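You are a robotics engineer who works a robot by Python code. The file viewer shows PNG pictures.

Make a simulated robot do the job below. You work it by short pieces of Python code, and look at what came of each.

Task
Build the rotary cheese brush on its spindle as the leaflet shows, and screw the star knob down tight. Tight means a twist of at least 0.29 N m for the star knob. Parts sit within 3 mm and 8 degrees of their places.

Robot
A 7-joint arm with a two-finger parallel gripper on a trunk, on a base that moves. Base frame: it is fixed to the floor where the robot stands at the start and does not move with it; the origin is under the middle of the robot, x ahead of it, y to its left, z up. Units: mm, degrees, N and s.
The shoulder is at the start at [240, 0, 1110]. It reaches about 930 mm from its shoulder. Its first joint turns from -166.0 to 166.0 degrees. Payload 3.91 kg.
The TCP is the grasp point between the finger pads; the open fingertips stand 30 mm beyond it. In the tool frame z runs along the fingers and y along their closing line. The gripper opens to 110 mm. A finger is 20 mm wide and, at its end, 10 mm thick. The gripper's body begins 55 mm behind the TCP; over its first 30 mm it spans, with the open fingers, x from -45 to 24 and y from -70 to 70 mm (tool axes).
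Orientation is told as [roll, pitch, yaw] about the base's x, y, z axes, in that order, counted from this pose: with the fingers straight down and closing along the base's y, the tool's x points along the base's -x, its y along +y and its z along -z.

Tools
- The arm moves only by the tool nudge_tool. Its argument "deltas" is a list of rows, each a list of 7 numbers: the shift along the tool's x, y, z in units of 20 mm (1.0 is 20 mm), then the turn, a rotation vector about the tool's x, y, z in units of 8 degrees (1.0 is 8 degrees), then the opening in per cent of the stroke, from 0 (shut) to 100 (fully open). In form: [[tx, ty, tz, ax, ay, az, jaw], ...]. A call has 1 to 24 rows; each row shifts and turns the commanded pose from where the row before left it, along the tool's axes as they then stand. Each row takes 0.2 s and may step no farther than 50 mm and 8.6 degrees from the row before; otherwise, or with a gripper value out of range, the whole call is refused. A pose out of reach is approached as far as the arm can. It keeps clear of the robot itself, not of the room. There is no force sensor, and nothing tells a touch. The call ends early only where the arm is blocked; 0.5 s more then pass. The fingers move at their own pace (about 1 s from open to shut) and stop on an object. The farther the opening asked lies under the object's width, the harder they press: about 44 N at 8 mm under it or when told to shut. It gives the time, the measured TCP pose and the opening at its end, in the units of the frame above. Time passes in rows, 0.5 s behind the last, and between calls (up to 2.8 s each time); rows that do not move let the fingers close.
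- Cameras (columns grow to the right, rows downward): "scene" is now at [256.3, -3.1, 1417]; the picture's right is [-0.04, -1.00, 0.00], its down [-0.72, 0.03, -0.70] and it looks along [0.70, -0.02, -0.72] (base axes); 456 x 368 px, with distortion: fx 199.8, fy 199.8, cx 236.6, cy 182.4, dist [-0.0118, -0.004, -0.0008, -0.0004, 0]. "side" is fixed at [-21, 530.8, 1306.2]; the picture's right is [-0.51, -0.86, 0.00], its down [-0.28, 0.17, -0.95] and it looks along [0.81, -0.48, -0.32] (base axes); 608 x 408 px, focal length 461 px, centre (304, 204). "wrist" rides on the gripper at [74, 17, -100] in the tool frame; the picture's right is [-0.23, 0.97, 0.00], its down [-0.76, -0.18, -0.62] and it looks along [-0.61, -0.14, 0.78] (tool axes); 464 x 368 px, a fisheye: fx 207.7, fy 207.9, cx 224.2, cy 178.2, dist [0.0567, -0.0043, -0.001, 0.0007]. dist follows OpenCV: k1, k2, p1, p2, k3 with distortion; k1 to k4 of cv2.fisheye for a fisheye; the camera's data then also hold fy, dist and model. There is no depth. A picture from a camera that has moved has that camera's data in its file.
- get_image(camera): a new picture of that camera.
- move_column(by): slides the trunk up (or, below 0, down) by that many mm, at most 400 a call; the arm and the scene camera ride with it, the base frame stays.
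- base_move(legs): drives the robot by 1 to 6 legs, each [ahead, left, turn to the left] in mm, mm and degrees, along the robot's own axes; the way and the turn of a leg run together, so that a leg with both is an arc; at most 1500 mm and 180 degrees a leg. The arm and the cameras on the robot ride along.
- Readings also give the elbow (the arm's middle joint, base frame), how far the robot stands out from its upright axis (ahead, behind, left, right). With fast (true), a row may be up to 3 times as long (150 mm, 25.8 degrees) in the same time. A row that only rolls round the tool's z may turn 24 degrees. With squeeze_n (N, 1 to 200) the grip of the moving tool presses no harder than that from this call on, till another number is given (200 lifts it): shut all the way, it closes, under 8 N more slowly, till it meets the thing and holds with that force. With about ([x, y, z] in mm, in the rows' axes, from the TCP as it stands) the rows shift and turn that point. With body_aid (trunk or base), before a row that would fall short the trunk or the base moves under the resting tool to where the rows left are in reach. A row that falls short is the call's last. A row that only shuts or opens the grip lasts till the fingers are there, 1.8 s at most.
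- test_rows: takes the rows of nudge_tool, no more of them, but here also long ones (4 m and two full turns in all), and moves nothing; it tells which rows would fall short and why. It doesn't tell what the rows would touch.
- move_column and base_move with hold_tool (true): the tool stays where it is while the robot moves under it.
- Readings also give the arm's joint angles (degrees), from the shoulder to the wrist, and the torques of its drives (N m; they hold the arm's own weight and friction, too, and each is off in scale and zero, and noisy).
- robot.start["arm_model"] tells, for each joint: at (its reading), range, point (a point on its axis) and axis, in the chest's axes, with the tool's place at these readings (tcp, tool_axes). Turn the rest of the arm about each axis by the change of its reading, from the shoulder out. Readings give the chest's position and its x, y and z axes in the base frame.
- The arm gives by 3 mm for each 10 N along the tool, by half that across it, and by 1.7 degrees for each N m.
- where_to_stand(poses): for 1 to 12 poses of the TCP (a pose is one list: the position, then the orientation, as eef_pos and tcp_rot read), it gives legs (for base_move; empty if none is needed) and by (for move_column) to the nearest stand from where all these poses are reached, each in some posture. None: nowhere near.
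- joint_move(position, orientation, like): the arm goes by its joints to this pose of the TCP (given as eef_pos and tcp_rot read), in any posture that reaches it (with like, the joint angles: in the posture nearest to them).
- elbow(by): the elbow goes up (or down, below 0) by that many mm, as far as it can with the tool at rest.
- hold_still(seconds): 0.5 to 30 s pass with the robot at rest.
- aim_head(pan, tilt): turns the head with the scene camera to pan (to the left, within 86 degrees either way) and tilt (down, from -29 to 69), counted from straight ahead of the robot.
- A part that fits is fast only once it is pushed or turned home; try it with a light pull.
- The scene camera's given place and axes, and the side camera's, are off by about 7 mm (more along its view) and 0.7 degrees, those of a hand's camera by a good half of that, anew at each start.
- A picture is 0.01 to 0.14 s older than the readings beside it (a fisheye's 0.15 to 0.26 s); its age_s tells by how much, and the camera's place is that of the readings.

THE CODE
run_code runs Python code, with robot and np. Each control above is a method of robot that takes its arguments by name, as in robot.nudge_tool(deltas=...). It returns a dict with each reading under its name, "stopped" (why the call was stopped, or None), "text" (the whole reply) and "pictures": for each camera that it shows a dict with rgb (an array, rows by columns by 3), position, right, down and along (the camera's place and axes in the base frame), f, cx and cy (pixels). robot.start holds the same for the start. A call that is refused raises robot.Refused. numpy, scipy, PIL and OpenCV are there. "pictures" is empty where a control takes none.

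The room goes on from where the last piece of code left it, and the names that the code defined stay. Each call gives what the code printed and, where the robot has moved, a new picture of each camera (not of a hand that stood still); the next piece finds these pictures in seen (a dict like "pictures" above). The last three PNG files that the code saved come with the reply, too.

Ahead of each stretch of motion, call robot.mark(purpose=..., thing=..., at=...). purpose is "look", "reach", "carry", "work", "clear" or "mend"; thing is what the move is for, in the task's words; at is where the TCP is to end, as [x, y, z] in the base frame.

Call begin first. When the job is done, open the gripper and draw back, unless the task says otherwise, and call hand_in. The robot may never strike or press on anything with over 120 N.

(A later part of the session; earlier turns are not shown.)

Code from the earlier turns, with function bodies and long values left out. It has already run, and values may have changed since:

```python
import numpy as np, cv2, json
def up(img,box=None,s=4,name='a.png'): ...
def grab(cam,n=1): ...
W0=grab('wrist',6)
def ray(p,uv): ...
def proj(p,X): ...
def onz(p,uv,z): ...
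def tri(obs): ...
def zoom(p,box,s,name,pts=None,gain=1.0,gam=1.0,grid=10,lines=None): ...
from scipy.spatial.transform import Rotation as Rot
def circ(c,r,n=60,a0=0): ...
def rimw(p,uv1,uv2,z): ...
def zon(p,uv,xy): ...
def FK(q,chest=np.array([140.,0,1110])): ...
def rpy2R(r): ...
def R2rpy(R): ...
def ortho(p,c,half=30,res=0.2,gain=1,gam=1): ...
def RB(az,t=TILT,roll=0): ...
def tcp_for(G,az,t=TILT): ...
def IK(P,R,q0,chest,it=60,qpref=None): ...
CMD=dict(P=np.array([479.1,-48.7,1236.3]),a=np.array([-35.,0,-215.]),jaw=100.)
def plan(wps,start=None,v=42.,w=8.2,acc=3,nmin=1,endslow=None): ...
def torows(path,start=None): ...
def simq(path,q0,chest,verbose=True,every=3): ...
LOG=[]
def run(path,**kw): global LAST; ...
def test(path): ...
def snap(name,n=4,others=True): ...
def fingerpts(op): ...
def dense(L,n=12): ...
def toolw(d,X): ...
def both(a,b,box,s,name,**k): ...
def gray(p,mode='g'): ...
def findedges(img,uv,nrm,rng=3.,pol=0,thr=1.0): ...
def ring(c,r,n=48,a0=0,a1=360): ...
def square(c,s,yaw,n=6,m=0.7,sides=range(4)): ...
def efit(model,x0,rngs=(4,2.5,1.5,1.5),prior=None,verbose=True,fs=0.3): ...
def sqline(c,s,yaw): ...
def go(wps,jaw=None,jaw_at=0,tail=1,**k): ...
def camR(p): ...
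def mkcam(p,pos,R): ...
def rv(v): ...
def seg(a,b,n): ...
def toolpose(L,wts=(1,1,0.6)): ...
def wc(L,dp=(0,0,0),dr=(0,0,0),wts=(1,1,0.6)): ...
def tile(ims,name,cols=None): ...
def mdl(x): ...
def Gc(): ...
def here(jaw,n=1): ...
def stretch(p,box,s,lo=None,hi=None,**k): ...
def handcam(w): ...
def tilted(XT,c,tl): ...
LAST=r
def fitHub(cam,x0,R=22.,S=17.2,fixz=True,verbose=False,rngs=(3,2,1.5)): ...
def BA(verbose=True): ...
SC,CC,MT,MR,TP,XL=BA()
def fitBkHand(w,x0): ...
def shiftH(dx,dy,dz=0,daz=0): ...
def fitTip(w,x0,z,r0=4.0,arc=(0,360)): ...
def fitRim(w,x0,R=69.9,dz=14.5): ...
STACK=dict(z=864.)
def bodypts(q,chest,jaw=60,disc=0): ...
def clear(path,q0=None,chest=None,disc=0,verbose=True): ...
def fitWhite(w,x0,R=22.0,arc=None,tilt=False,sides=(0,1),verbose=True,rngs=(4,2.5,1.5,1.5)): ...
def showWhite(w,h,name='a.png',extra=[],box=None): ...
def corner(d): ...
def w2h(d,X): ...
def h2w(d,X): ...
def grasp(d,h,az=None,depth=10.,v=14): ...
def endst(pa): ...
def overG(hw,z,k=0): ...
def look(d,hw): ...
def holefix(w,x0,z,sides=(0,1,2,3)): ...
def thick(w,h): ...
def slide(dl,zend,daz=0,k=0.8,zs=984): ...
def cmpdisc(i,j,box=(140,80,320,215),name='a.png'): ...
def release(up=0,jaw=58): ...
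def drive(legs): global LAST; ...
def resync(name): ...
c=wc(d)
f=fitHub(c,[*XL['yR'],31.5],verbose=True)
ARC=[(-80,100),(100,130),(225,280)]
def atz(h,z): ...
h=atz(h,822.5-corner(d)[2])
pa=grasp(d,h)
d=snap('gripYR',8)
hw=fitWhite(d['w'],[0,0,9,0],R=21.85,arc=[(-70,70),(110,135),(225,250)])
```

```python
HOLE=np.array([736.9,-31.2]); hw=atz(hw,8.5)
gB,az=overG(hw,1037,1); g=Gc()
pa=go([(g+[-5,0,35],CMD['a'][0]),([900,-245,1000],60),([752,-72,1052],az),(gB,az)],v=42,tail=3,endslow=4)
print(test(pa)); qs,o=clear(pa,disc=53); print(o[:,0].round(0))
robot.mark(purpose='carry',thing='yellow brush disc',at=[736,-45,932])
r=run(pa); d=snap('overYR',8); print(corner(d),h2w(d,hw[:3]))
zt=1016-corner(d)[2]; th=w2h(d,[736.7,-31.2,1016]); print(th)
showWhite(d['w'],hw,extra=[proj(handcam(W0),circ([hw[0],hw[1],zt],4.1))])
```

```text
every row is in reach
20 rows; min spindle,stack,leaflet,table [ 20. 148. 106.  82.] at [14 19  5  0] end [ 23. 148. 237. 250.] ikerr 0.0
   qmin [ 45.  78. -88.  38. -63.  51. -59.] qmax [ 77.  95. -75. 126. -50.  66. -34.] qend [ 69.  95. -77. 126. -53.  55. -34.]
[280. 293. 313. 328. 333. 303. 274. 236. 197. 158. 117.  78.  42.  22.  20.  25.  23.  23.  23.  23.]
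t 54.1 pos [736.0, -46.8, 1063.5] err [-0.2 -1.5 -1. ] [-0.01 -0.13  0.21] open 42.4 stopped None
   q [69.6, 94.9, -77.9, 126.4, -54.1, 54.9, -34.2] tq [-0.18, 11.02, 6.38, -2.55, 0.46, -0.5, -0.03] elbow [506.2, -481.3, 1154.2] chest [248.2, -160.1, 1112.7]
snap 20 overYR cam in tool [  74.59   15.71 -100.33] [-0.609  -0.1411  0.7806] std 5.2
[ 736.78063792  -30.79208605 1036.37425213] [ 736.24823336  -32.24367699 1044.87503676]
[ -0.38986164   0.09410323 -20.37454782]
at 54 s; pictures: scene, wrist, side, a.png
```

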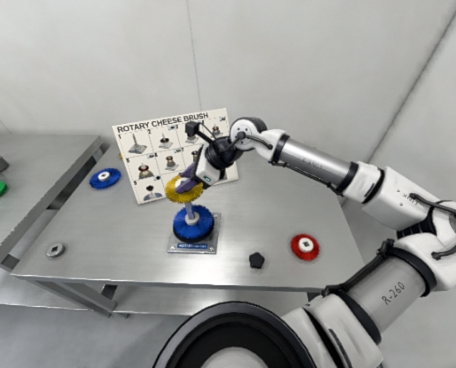

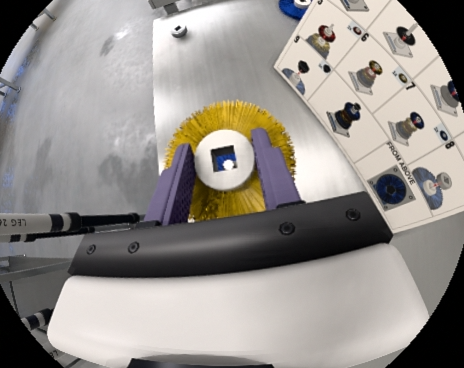

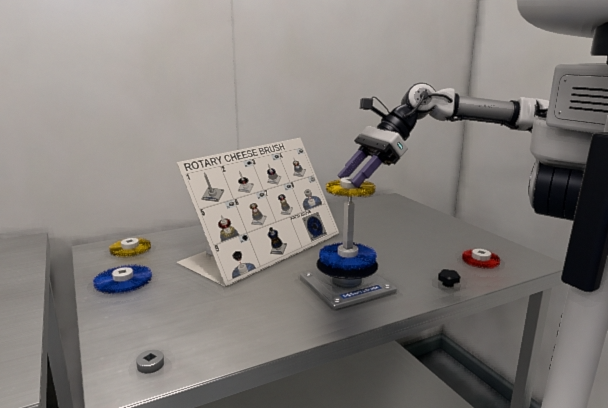

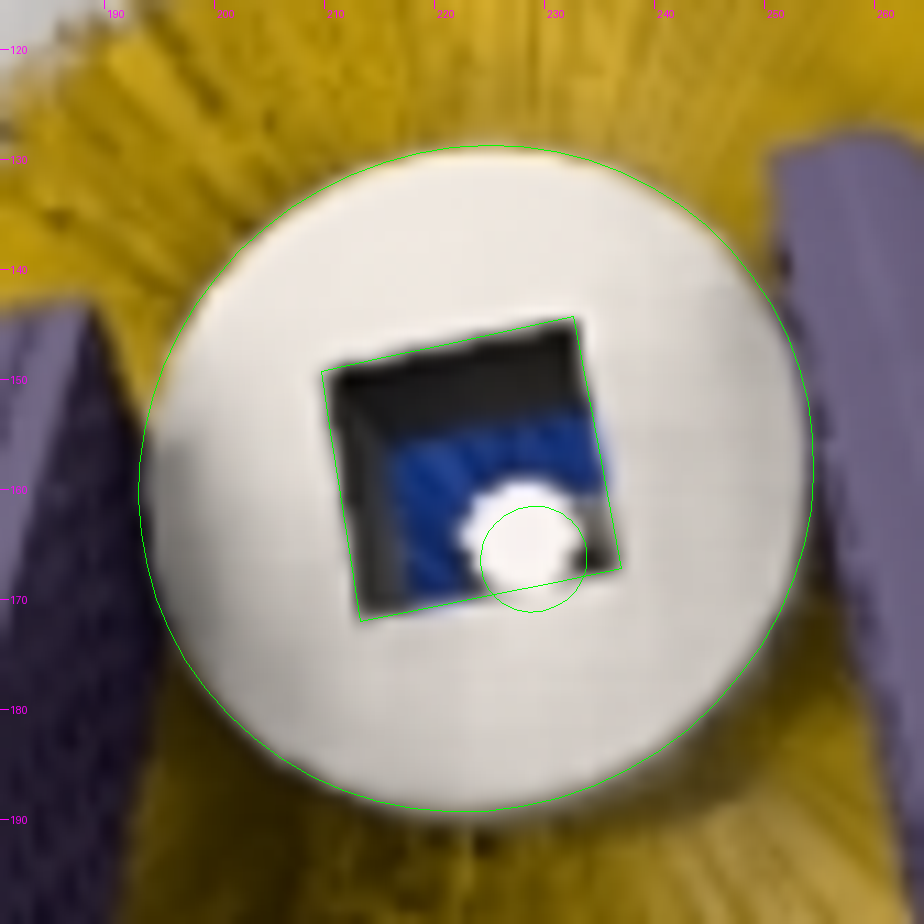

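```python
tp=fitTip(d['w'],[hw[0]+1.8,hw[1]+.6],zt,arc=(-100,120)); dl=tp[:2]-hw[:2]; print(dl)
def tostud(dl,k=.8,z=1013):
    g1,az=shiftH(k*dl[0],k*dl[1],-4); return go([(g1,az),(np.r_[g1[:2],z],az)],v=8,acc=2,tail=3)
r=run(tostud(dl)); d=snap('studYR',8); zt=1016-corner(d)[2]; print(corner(d))
hw=holefix(d['w'],hw,8.5); tp=fitTip(d['w'],hw,zt); dl=tp[:2]-hw[:2]; print('delta',dl)
showWhite(d['w'],hw,extra=[proj(handcam(W0),circ([tp[0],tp[1],zt],tp[2]))])
```

```text
fit [0.46 1.03 4.29] med res [(36, 0.1)]
[1.95624236 0.62470439]
t 55.8 pos [735.5, -45.9, 1040.4] err [-0.4 -2.2 -0.1] [-0.01 -0.13  0.21] open 42.4 stopped None
   q [69.6, 93.6, -81.1, 127.5, -56.7, 53.0, -34.7] tq [-0.54, 11.48, 6.35, -1.43, 0.4, -0.55, 0.04] elbow [506.6, -482.2, 1142.6] chest [248.2, -160.2, 1112.7]
snap 21 studYR cam in tool [ 74.18  16.34 -98.69] [-0.6082 -0.1402  0.7813] std 4.0
[ 736.60691256  -29.3538232  1012.53694846]
fit [-1.53  0.35  0.76 16.8 ] med res [(36, 0.09)]
fit [-1.3   0.16  4.29] med res [(36, 0.1)]
delta [ 0.23273262 -0.19819817]
at 56 s; pictures: scene, wrist, side, a.png
```

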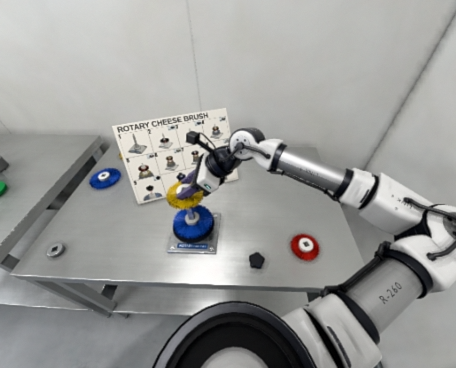

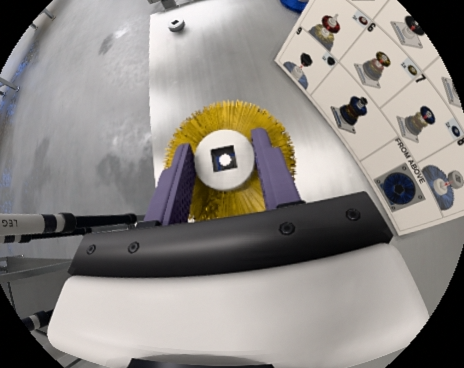

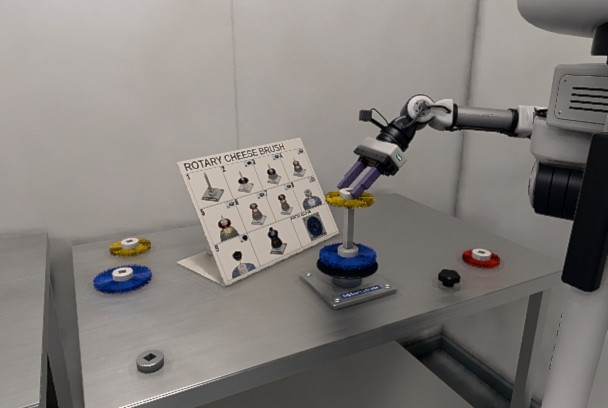

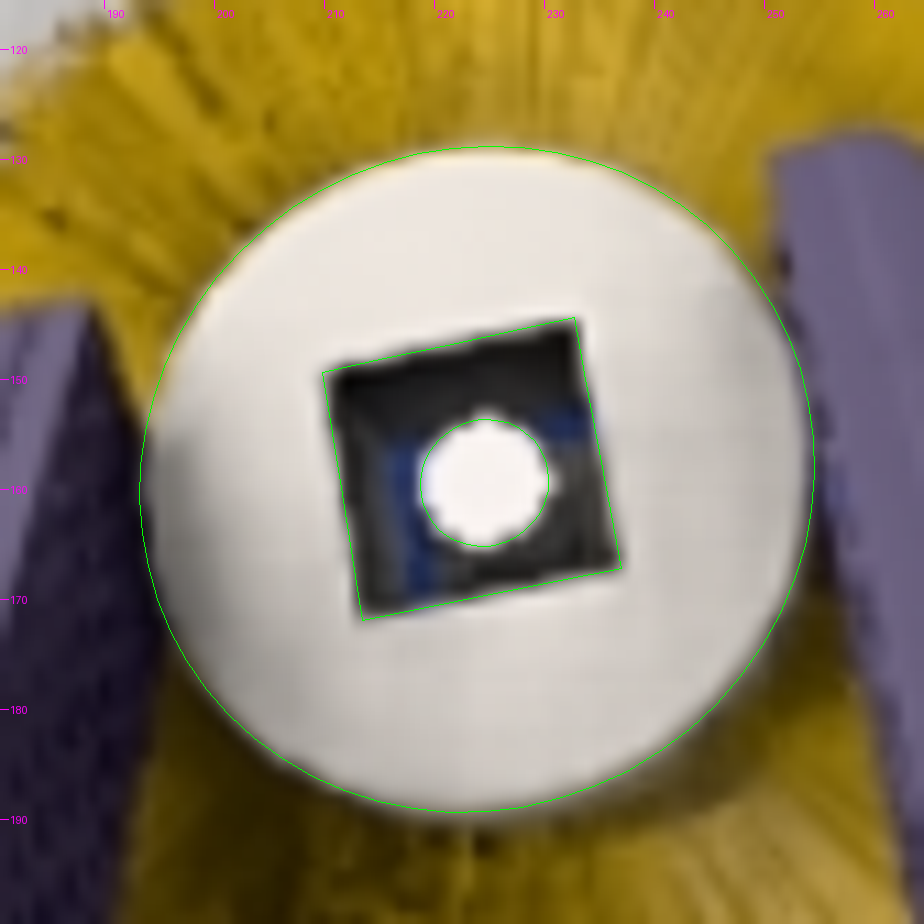

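```python
HOLE86=Gc()[:2]+(rv([0,0,CMD['a'][0]])@np.r_[hw[:2]+.5*dl,0])[:2]; print(HOLE86)
pa=slide(dl,904,k=.5); print(test(pa))
r=run(pa); d=snap('lowYR',6); print(corner(d))
cmpdisc(21,22)
zoom(d['s'],(300,180,410,300),8,'b.png',gain=1.6)
```

```text
[736.67642682 -29.53230368]
every row is in reach
t 59.3 pos [734.9, -44.4, 932.7] err [-1.1 -0.8  1.2] [-0.   -0.07  0.09] open 42.4 stopped None
   q [69.7, 86.9, -96.0, 127.8, -68.1, 46.1, -39.2] tq [-0.15, 11.63, 5.26, 0.57, -0.02, -0.2, -0.04] elbow [507.0, -485.4, 1089.8] chest [248.0, -160.2, 1112.9]
snap 22 lowYR cam in tool [ 75.05  17.57 -99.69] [-0.6069 -0.1409  0.7822] std 3.9
[736.62899009 -28.23121636 905.05975482]
at 59 s; pictures: scene, wrist, side, a.png, b.png
```

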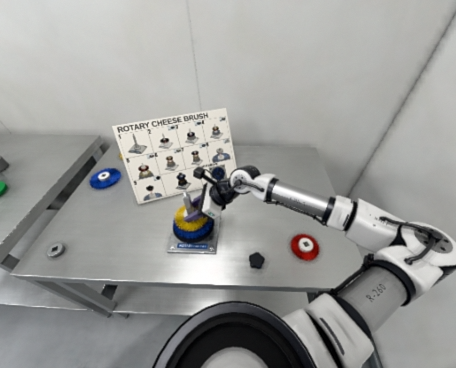

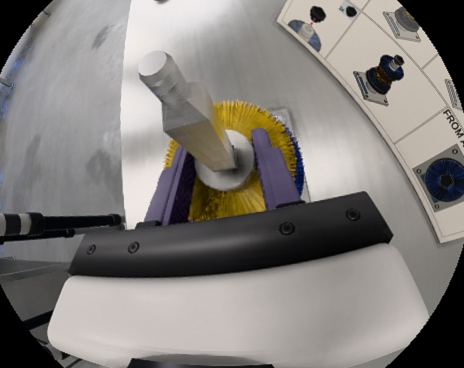

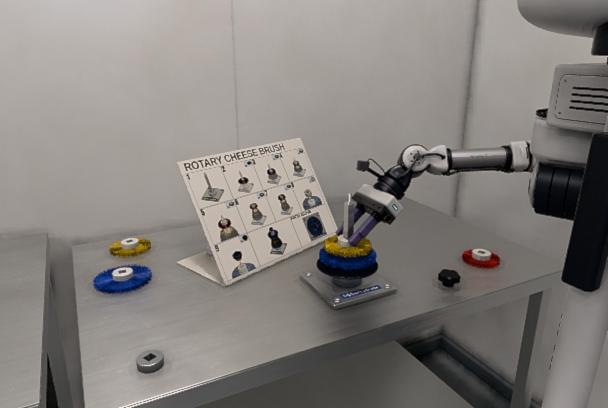

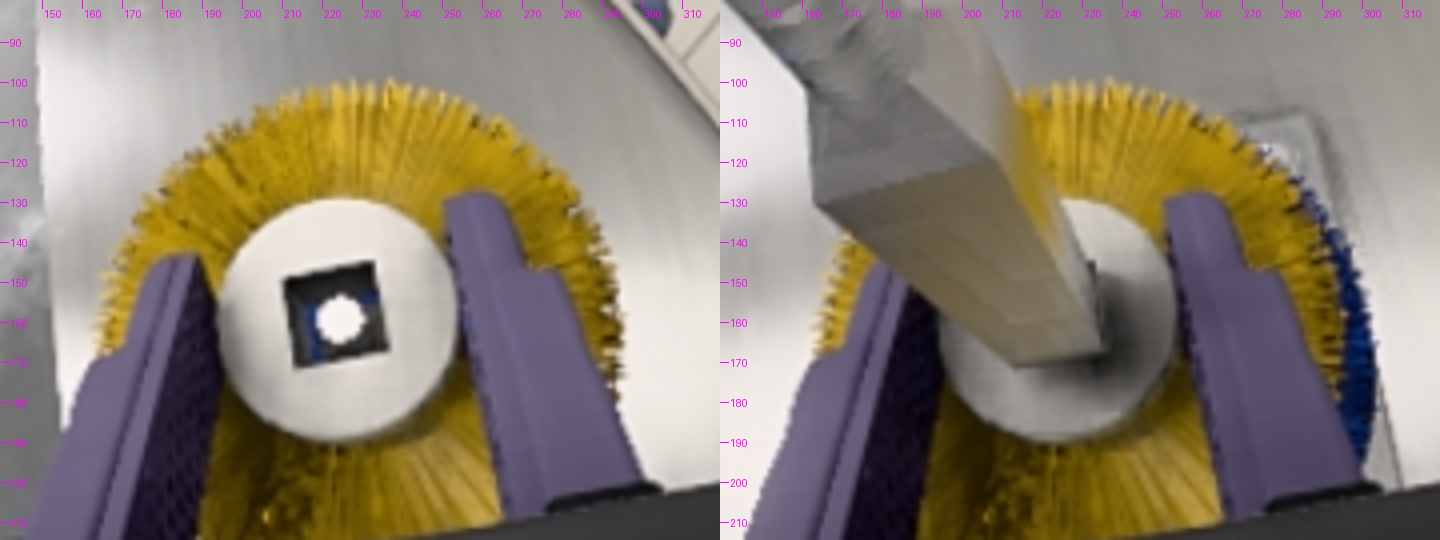

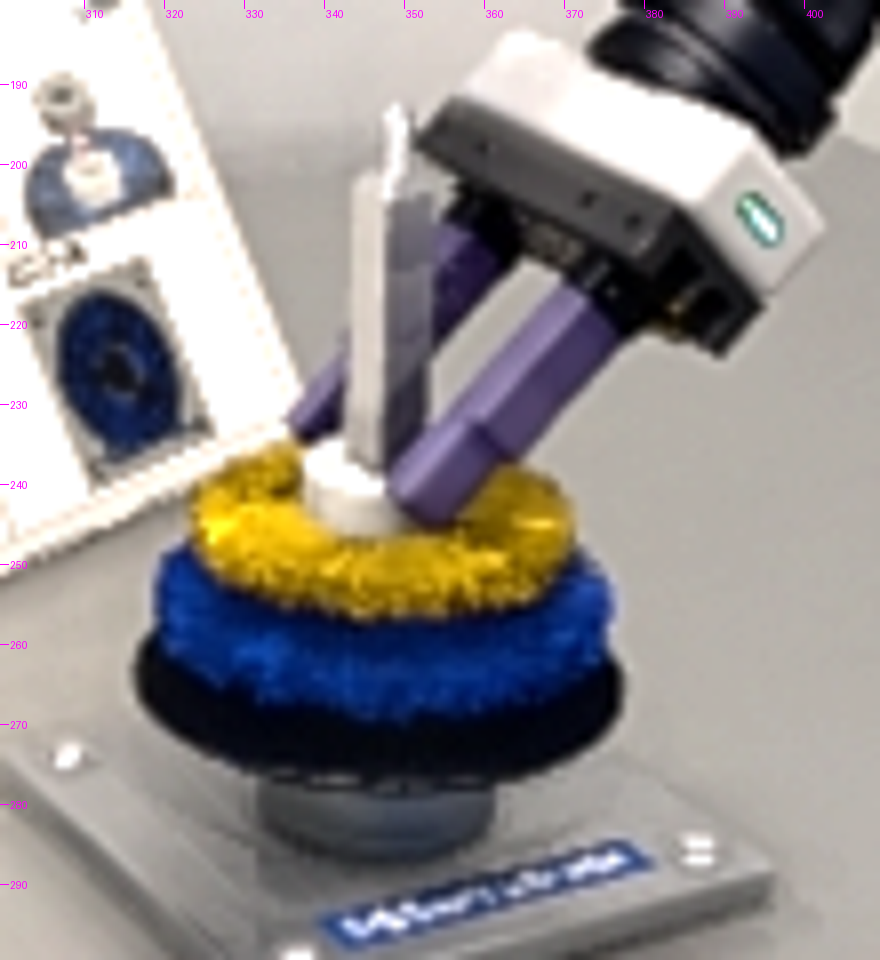

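```python
STACK['z']=913
f=fitHub(mkcam(LOG[5]['w'],TP[5][0]+TP[5][1]@MT,TP[5][1]@MR),[*XL['red'],25],verbose=True)
robot.mark(purpose='clear',thing='yellow brush disc',at=[733,-90,958])
release(0)
g,az=shiftH(-45,0,25)
pa=go([(g,az),([700,-250,925],55),([668.4,-397.9,862],f[2])],v=42,tail=3); print(test(pa)); qs,o=clear(pa); print(o[:,:2].T.round(0))
robot.mark(purpose='reach',thing='red brush disc',at=[654,-404,840])
r=run(pa); d=snap('preRed',8)
h=fitWhite(d['w'],[*w2h(d,XL['red']),0],R=21.85,arc=ARC); print(h2w(d,h[:3])); showWhite(d['w'],h)
```

```text
fit [ 668.21 -398.     20.81   16.4 ] med res [(20, 0.04)]
t 60.1 pos [735.1, -44.7, 932.5] err [-0.9 -1.1  1. ] [ 0.19 -0.15 -0.09] open 63.4 stopped None
   q [69.8, 86.8, -96.0, 127.8, -68.0, 46.0, -39.4] tq [-0.07, 11.05, 4.6, 1.08, -0.09, -0.06, -0.05] elbow [505.1, -485.8, 1090.6] chest [247.9, -160.2, 1112.8]
every row is in reach
15 rows; min spindle,stack,leaflet,table [ 17.  14. 193. 118.] at [ 0  0  0 11] end [320. 263. 376. 118.] ikerr 0.0
   qmin [  71.   86. -106.  128.  -82.   32.  -48.] qmax [127.  91. -91. 135. -60.  55. -25.] qend [ 127.   91. -106.  133.  -82.   32.  -25.]
[[ 17.  27.  60.  95. 129. 160. 194. 228. 260. 291. 310. 320. 320. 320. 320.]
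 [ 14.  29.  33.  53.  81. 109. 141. 173. 204. 234. 253. 263. 263. 263. 263.]]
t 64.7 pos [654.6, -403.7, 890.1] err [ 0.8 -0.3  0.6] [-0.35 -0.03  0.12] open 63.4 stopped None
   q [123.9, 23.9, -70.0, 133.4, -111.0, 99.4, -32.6] tq [-0.71, 6.61, 2.41, 7.81, 0.43, -0.47, 0.07] elbow [290.1, -307.2, 786.8] chest [247.8, -160.1, 1110.7]
snap 23 preRed cam in tool [  74.05   16.89 -101.22] [-0.6081 -0.1417  0.7811] std 4.1
fit [ -0.23   1.43 -40.07  -1.44  16.87] med res [(30, 0.09), (5, 0.09), (9, 0.13), (18, 0.05)]
[ 667.99025601 -397.17418609  822.60439689]
at 65 s; pictures: scene, wrist, side, a.png
```

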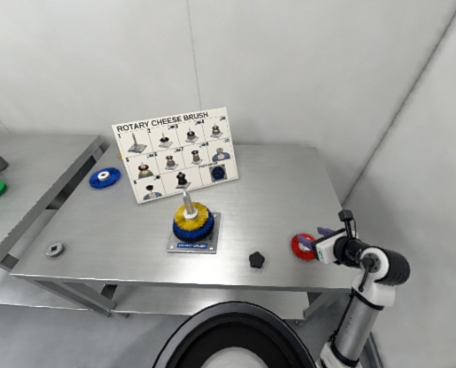

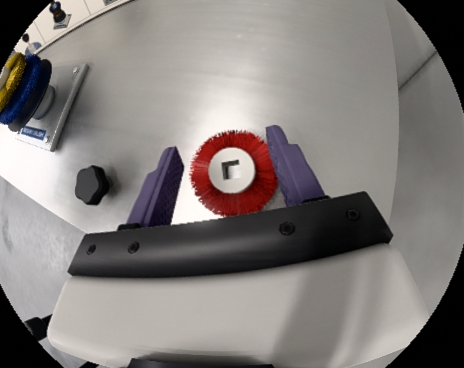

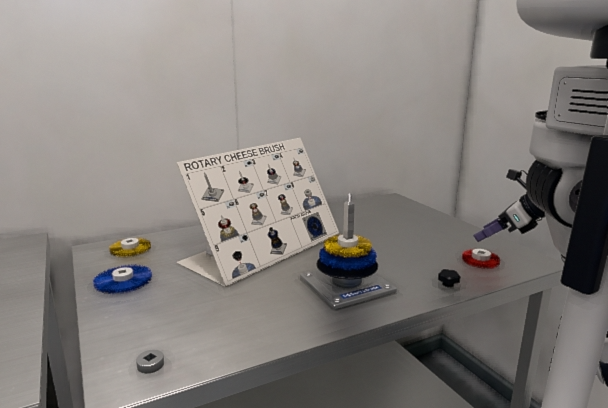

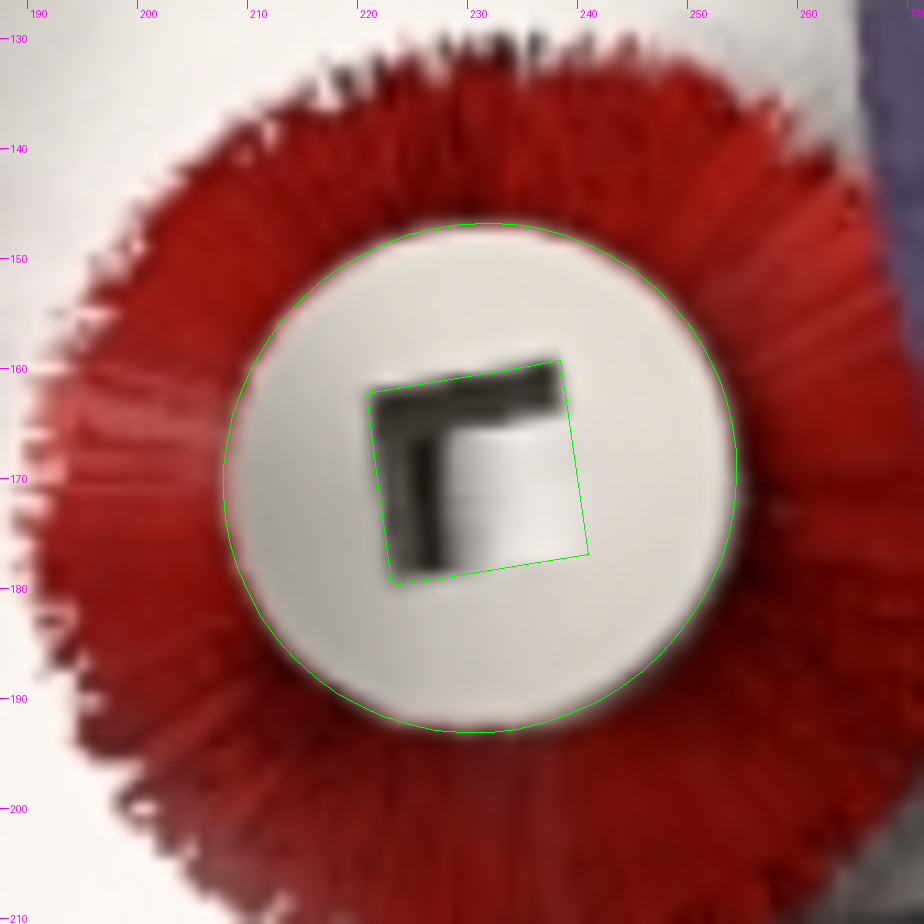

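```python
def tabledist(q,chest):
    S=bodypts(q,chest)[:36]; X,rr=S[:,:3],S[:,3]
    dx=np.maximum(533+(X[:,1]+563)*.059-X[:,0],0); dz=np.maximum(X[:,2]-800,0)
    return (np.hypot(dx,dz)-rr).min()
h=atz(h,822.5-corner(d)[2])
pa=grasp(d,h); print(test(pa)); chest=np.array(LAST['chest position']); qs=simq(pa,LAST['joint angles'],chest,False); print([round(tabledist(q,chest)) for q in qs])
r=run(pa); d=snap('gripRed',8)
hw=fitWhite(d['w'],[0,0,9,0],R=21.85,arc=[(-70,70),(110,135),(225,250)]); print(corner(d)); showWhite(d['w'],hw)
g=Gc()
pa=go([(g+[0,0,35],CMD['a'][0]),([700,-240,1000],55),([733,-80,1052],86),([737,-31,1037],86),([737,-31,928],86)],v=42,tail=0); print(test(pa))
qs=simq(pa,LAST['joint angles'],chest,True,2); print([round(tabledist(q,chest)) for q in qs])
```

```text
hub [ 668.  -397.2  822.5] off [ 0.3 -0.3  0.7] target [ 667.9 -397.   812.2] 19.36916341828862
every row is in reach
[114, 101, 89, 76, 70, 70, 70, 70]
t 67.3 pos [655.6, -401.9, 841.2] err [2.4 0.3 1.5] [-0.19 -0.07  0.31] open 42.3 stopped None
   q [135.8, 11.9, -79.6, 131.1, -120.3, 102.5, -43.7] tq [-0.31, 3.0, 1.35, 8.85, 0.56, -0.45, 0.02] elbow [312.6, -240.8, 762.6] chest [248.1, -160.0, 1112.6]
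snap 24 gripRed cam in tool [  73.     16.72 -100.72] [-0.6046 -0.1428  0.7836] std 3.4
fit [-0.44  0.42  7.78  0.43 16.83] med res [(23, 0.06), (4, 0.24), (4, 0.1), (18, 0.09)]
[ 669.43550842 -396.74580119  813.21202205]
every row is in reach
0 [ 653. -402.  853.] [19. 48.  0.] [ 133.   15.  -77.  132. -118.  102.  -40.] 0.0 elbow [ 305. -257.  765.]
2 [ 657. -389.  918.] [23. 48.  0.] [ 119.   28.  -67.  136. -107.   99.  -27.] 0.0 elbow [ 289. -333.  798.]
4 [ 670. -334.  976.] [36. 48.  0.] [106.  39. -60. 137. -94.  98. -21.] 0.0 elbow [ 310. -398.  841.]
6 [ 687. -268. 1019.] [52. 48.  0.] [ 93.  48. -56. 136. -83.  96. -19.] 0.0 elbow [ 361. -442.  885.]
8 [ 705. -204. 1052.] [67. 48.  0.] [ 80.  56. -53. 132. -75.  94. -21.] 0.0 elbow [ 428. -460.  925.]
10 [ 725. -135. 1075.] [83. 48.  0.] [ 67.  62. -53. 125. -70.  93. -25.] 0.0 elbow [ 503. -450.  961.]
12 [ 735.  -56. 1072.] [86. 48.  0.] [ 57.  65. -56. 125. -75.  87. -20.] 0.0 elbow [ 554. -424.  974.]
14 [736. -47. 996.] [86. 48.  0.] [ 61.  56. -66. 128. -84.  85. -25.] 0.0 elbow [ 525. -412.  921.]
16 [736. -47. 956.] [86. 48.  0.] [ 64.  51. -71. 128. -88.  85. -29.] 0.0 elbow [ 504. -405.  894.]
[84, 111, 138, 147, 150, 148, 140, 122, 109, 103, 107, 114, 116, 92, 64, 50, 44]
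at 67 s; pictures: scene, wrist, side, a.png
```

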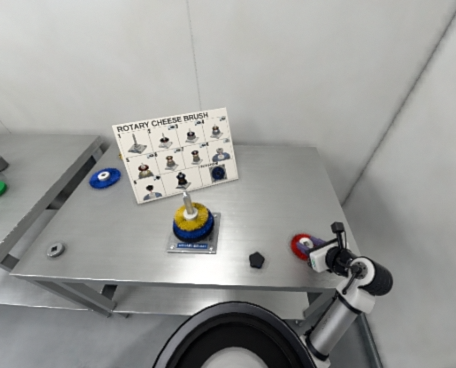

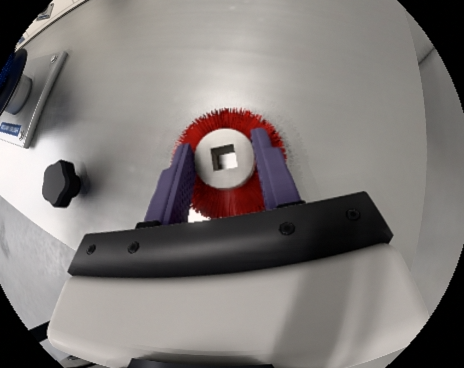

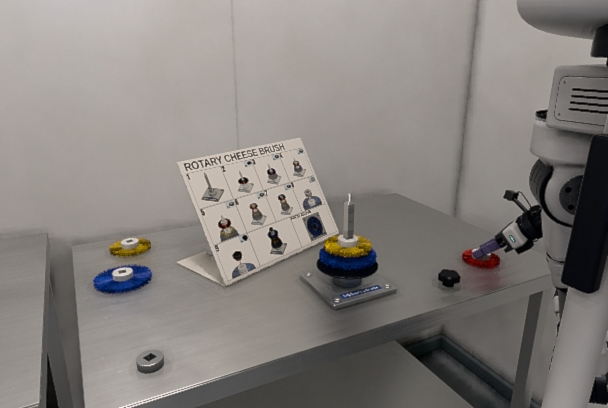

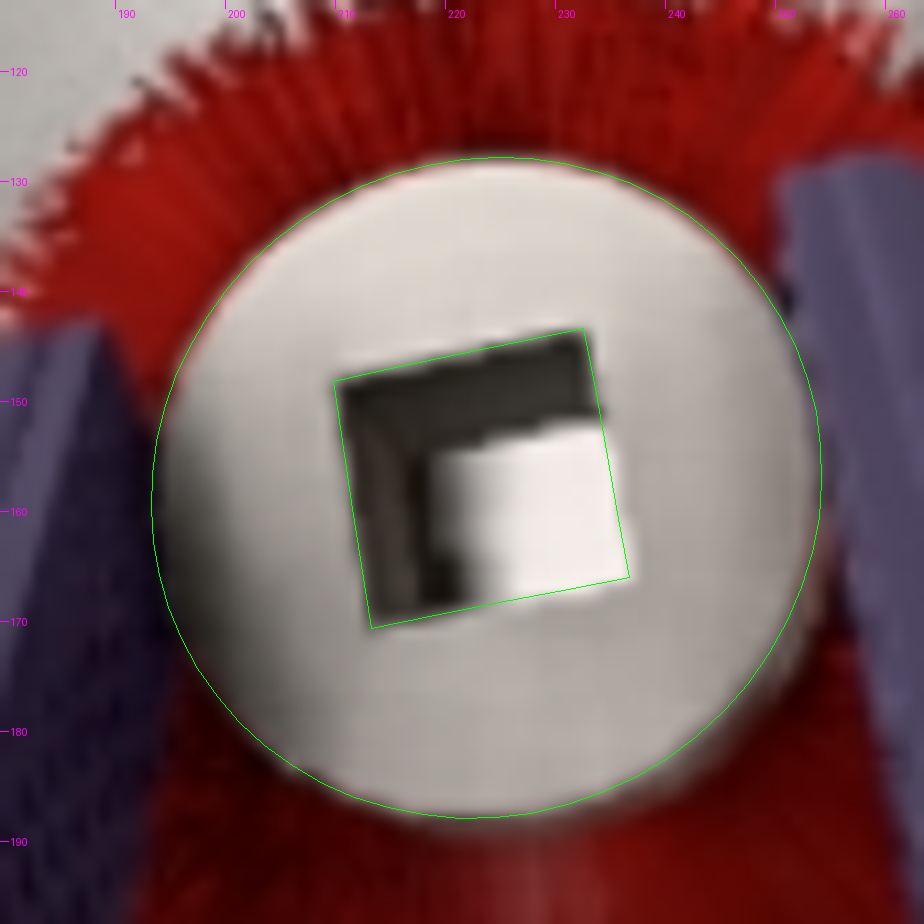

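```python
hw=atz(hw,8.5)
robot.mark(purpose='carry',thing='red brush disc',at=[736,-45,956])
pa=go([(g+[0,2,45],CMD['a'][0]),([695,-275,1020],50)],v=42,tail=0); print(test(pa)); qs=simq(pa,LAST['joint angles'],chest,True,3)
r=run(pa); print(tabledist(r['joint angles'],np.array(r['chest position'])))
```

```text
every row is in reach
0 [ 653. -402.  852.] [19. 48.  0.] [ 133.   15.  -78.  132. -118.  102.  -40.] 0.0 elbow [ 306. -256.  764.]
3 [ 658. -382.  947.] [24. 48.  0.] [ 115.   33.  -63.  137. -103.   99.  -22.] 0.0 elbow [ 289. -362.  816.]
6 [ 677. -313. 1029.] [43. 48.  0.] [ 98.  48. -53. 135. -84.  97. -16.] 0.0 elbow [ 336. -445.  888.]
8 [ 685. -287. 1048.] [50. 48.  0.] [ 93.  52. -51. 133. -79.  96. -17.] 0.2 elbow [ 361. -459.  908.]
t 69.5 pos [686.9, -286.4, 1047.6] err [1.9 0.6 0.1] [-0.04 -0.05  0.13] open 42.3 stopped None
   q [92.5, 52.0, -51.3, 133.1, -79.7, 96.4, -17.3] tq [0.04, 10.99, 3.79, 2.47, 0.2, -0.68, -0.03] elbow [362.3, -457.1, 905.3] chest [248.1, -160.0, 1112.6]
149.1472595238488
at 70 s; pictures: scene, wrist, side
```

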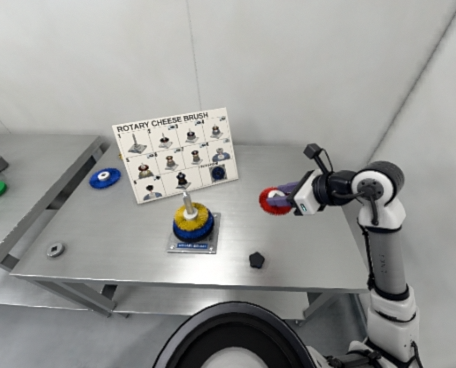

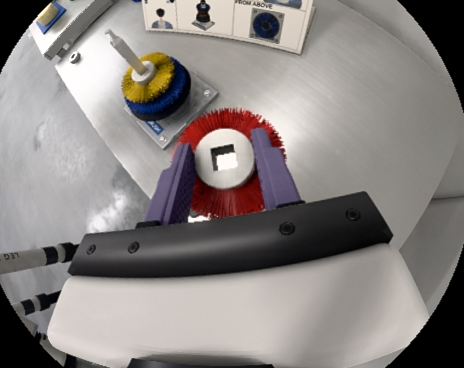

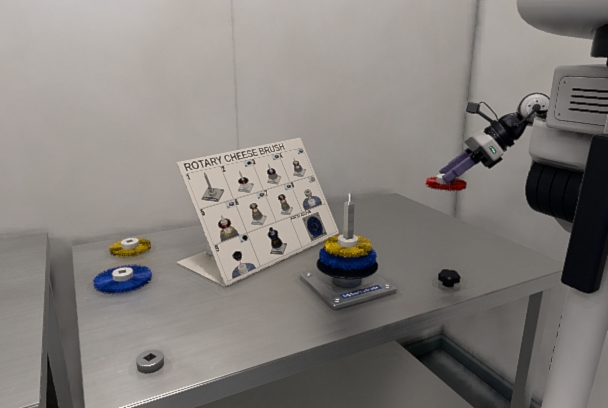

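```python
r=robot.elbow(by=220); LAST=r; print(r['text'])
HOLE=HOLE86
gB,az=overG(hw,1038,1); gC,_=overG(hw,1013,1)
pa=go([([730,-85,1051],az-3),(gB,az)],v=40,tail=0,endslow=4)
pa+=go([(gC,az)],start=endst(pa),v=9,acc=2,tail=3)
print(test(pa)); qs,o=clear(pa,disc=46); print(o[:,0].round(0),[round(tabledist(q,chest)) for q in qs])
```

```text
time_s: 71.4
eef_pos: [687.2, -289.4, 1047.1]
tcp_rot: [0.0, 48.0, -129.9]
opening: 42.3
joint angles: [111.9, 89.6, -79.0, 133.6, -58.1, 56.1, -33.6]
joint torques: [-0.65, 11.16, 6.06, -1.64, 0.48, -0.49, 0.07]
elbow: [249.9, -508.6, 1130.0]
trunk travel left (down, up): [-627.0, 56.0]
robot x, y, heading: [108.2, -161.2, 0.0]
stands out: [622.0, 340.0, 340.0, 411.0]
chest position: [249.0, -159.7, 1124.1]
chest axes: [[1.0, 0.0017, -0.0004], [-0.0017, 1.0, 0.0002], [0.0004, -0.0002, 1.0]]
head pan, tilt: [-2.0, 45.8]
every row is in reach
16 rows; min spindle,stack,leaflet,table [ -1.  99. 231. 264.] at [15 15 15  0] end [ -1.  99. 231. 264.] ikerr 0.0
   qmin [ 69.  90. -83. 127. -57.  52. -39.] qmax [110.  95. -75. 133. -51.  62. -35.] qend [ 70.  93. -83. 127. -57.  52. -36.]
[180. 157. 120.  83.  47.  22.  17.  21.  23.  20.  11.   3.  -1.  -1.  -1.  -1.] [269, 277, 287, 292, 295, 291, 290, 285, 282, 278, 270, 262, 257, 257, 257, 257]
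at 71 s; pictures: scene, wrist, side
```

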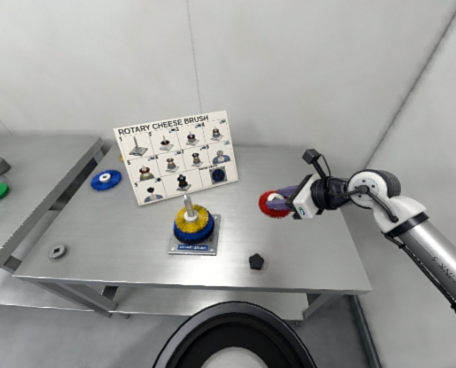

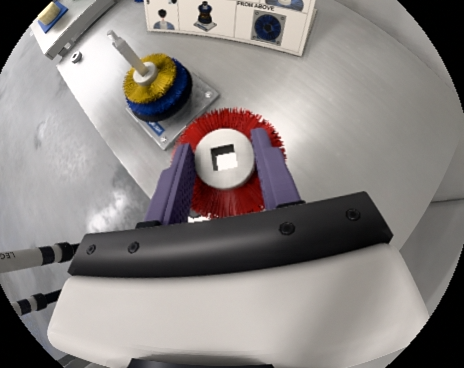

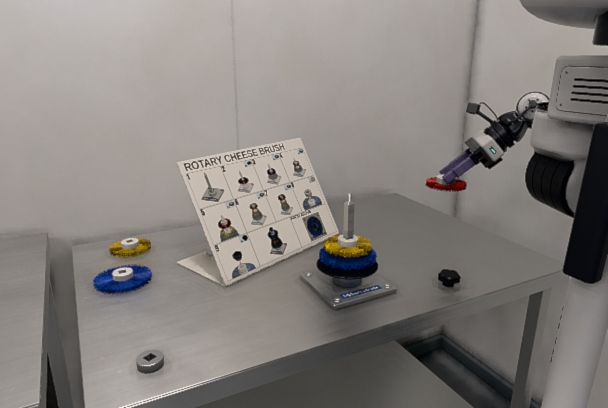

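```python
gB,az=overG(hw,1037,1); gB[:2]-=[1.0,-0.7]
pa=go([([729,-85,1051],az-3),(gB,az)],v=40,tail=3,endslow=4)
r=run(pa); d=snap('overRed',8); print(corner(d),Gc())
zt=1016-corner(d)[2]; th=w2h(d,[736.6,-30.7,1016]); print(th)
hw=holefix(d['w'],hw,8.5,sides=(0,1,3))
tp=fitTip(d['w'],th,zt,arc=(-100,120)); dl=tp[:2]-hw[:2]; print(dl)
showWhite(d['w'],hw,extra=[proj(handcam(W0),circ([tp[0],tp[1],zt],4.1))])
```

```text
t 74.0 pos [734.5, -44.6, 1064.8] err [-0.4 -0.8  0.3] [0.2  0.05 0.01] open 42.3 stopped None
   q [69.5, 94.4, -78.8, 126.9, -54.8, 54.2, -34.3] tq [-0.16, 11.66, 6.32, -1.94, 0.42, -0.5, 0.01] elbow [508.1, -481.7, 1156.1] chest [248.4, -159.6, 1121.8]
snap 25 overRed cam in tool [  72.78   17.13 -100.02] [-0.6074 -0.14    0.782 ] std 4.8
[ 735.79926491  -29.06799746 1036.82344005] [ 736.04566413  -28.21476948 1037.        ]
[ -1.62043038  -0.91708918 -20.81954412]
fit [-0.66  0.31  0.63 16.78] med res [(27, 0.09)]
fit [-0.75 -0.18  4.06] med res [(36, 0.1)]
[-0.08949166 -0.49293237]
at 74 s; pictures: scene, wrist, side, a.png
```

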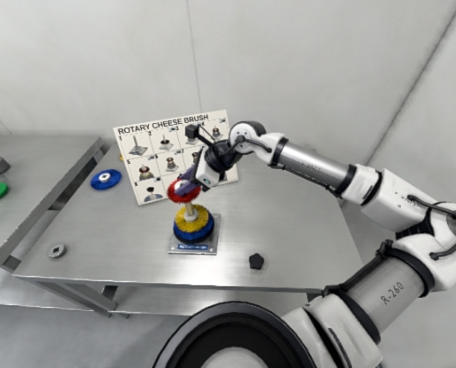

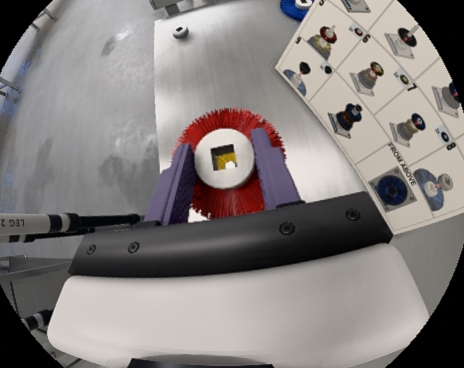

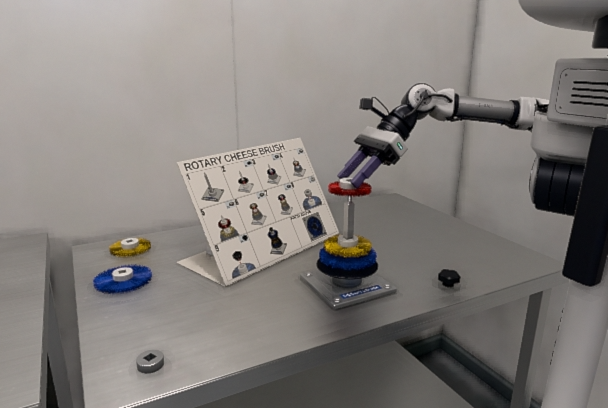

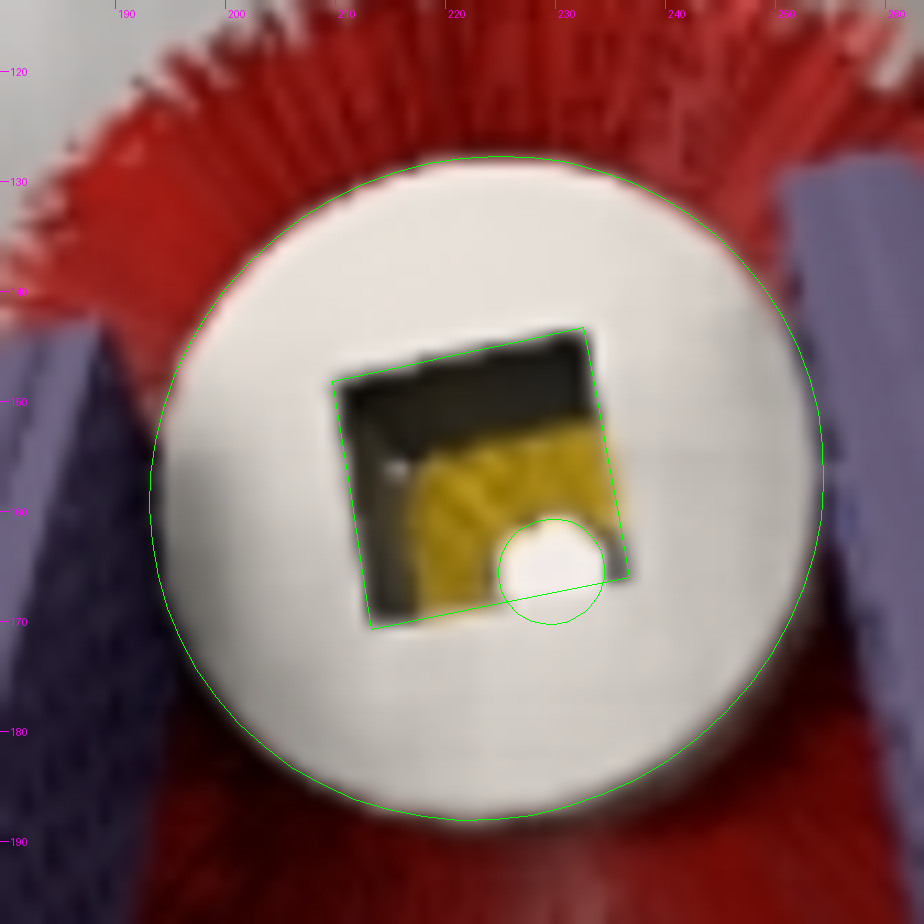

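```python
def fullslide(dl,zend,k=.8,daz=0):
    g1,az=shiftH(k*dl[0],k*dl[1],-4,daz)
    pa=go([(g1,az),(np.r_[g1[:2],1013],az)],v=8,acc=2,endslow=1,tail=0)
    if zend<968:
        pa+=go([(np.r_[g1[:2],990],az)],start=endst(pa),v=6,acc=1,tail=0); pa+=go([(np.r_[g1[:2],zend],az)],start=endst(pa),v=14,acc=2,endslow=5,tail=2)
    else: pa+=go([(np.r_[g1[:2],zend],az)],start=endst(pa),v=6,acc=1,endslow=3,tail=2)
    return pa
pa=fullslide(dl,928); print(len(pa),test(pa),np.diff([p[2] for p,a,j in pa]).round(1))
r=run(pa); d=snap('lowRed',6); print(corner(d))
cmpdisc(25,26)
zoom(d['s'],(300,180,410,300),8,'b.png',gain=1.6)
```

```text
17 every row is in reach [ -6.9  -6.9  -6.9  -5.8  -5.8  -5.8  -5.8  -6.9 -13.8 -13.8 -11.   -8.3  -5.5  -2.8   0.    0. ]
t 77.5 pos [736.2, -45.4, 957.4] err [ 0.9 -1.5  1.9] [-0.1  -0.06 -0.04] open 42.3 stopped None
   q [69.9, 87.9, -93.5, 128.1, -66.1, 47.4, -38.8] tq [-0.19, 10.89, 5.39, 0.81, 0.21, -0.12, -0.07] elbow [508.1, -485.4, 1107.6] chest [248.1, -159.6, 1121.9]
snap 26 lowRed cam in tool [ 75.1   16.24 -99.28] [-0.6055 -0.1408  0.7832] std 5.3
[736.91688568 -28.86411826 929.50508087]
at 78 s; pictures: scene, wrist, side, a.png, b.png
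```

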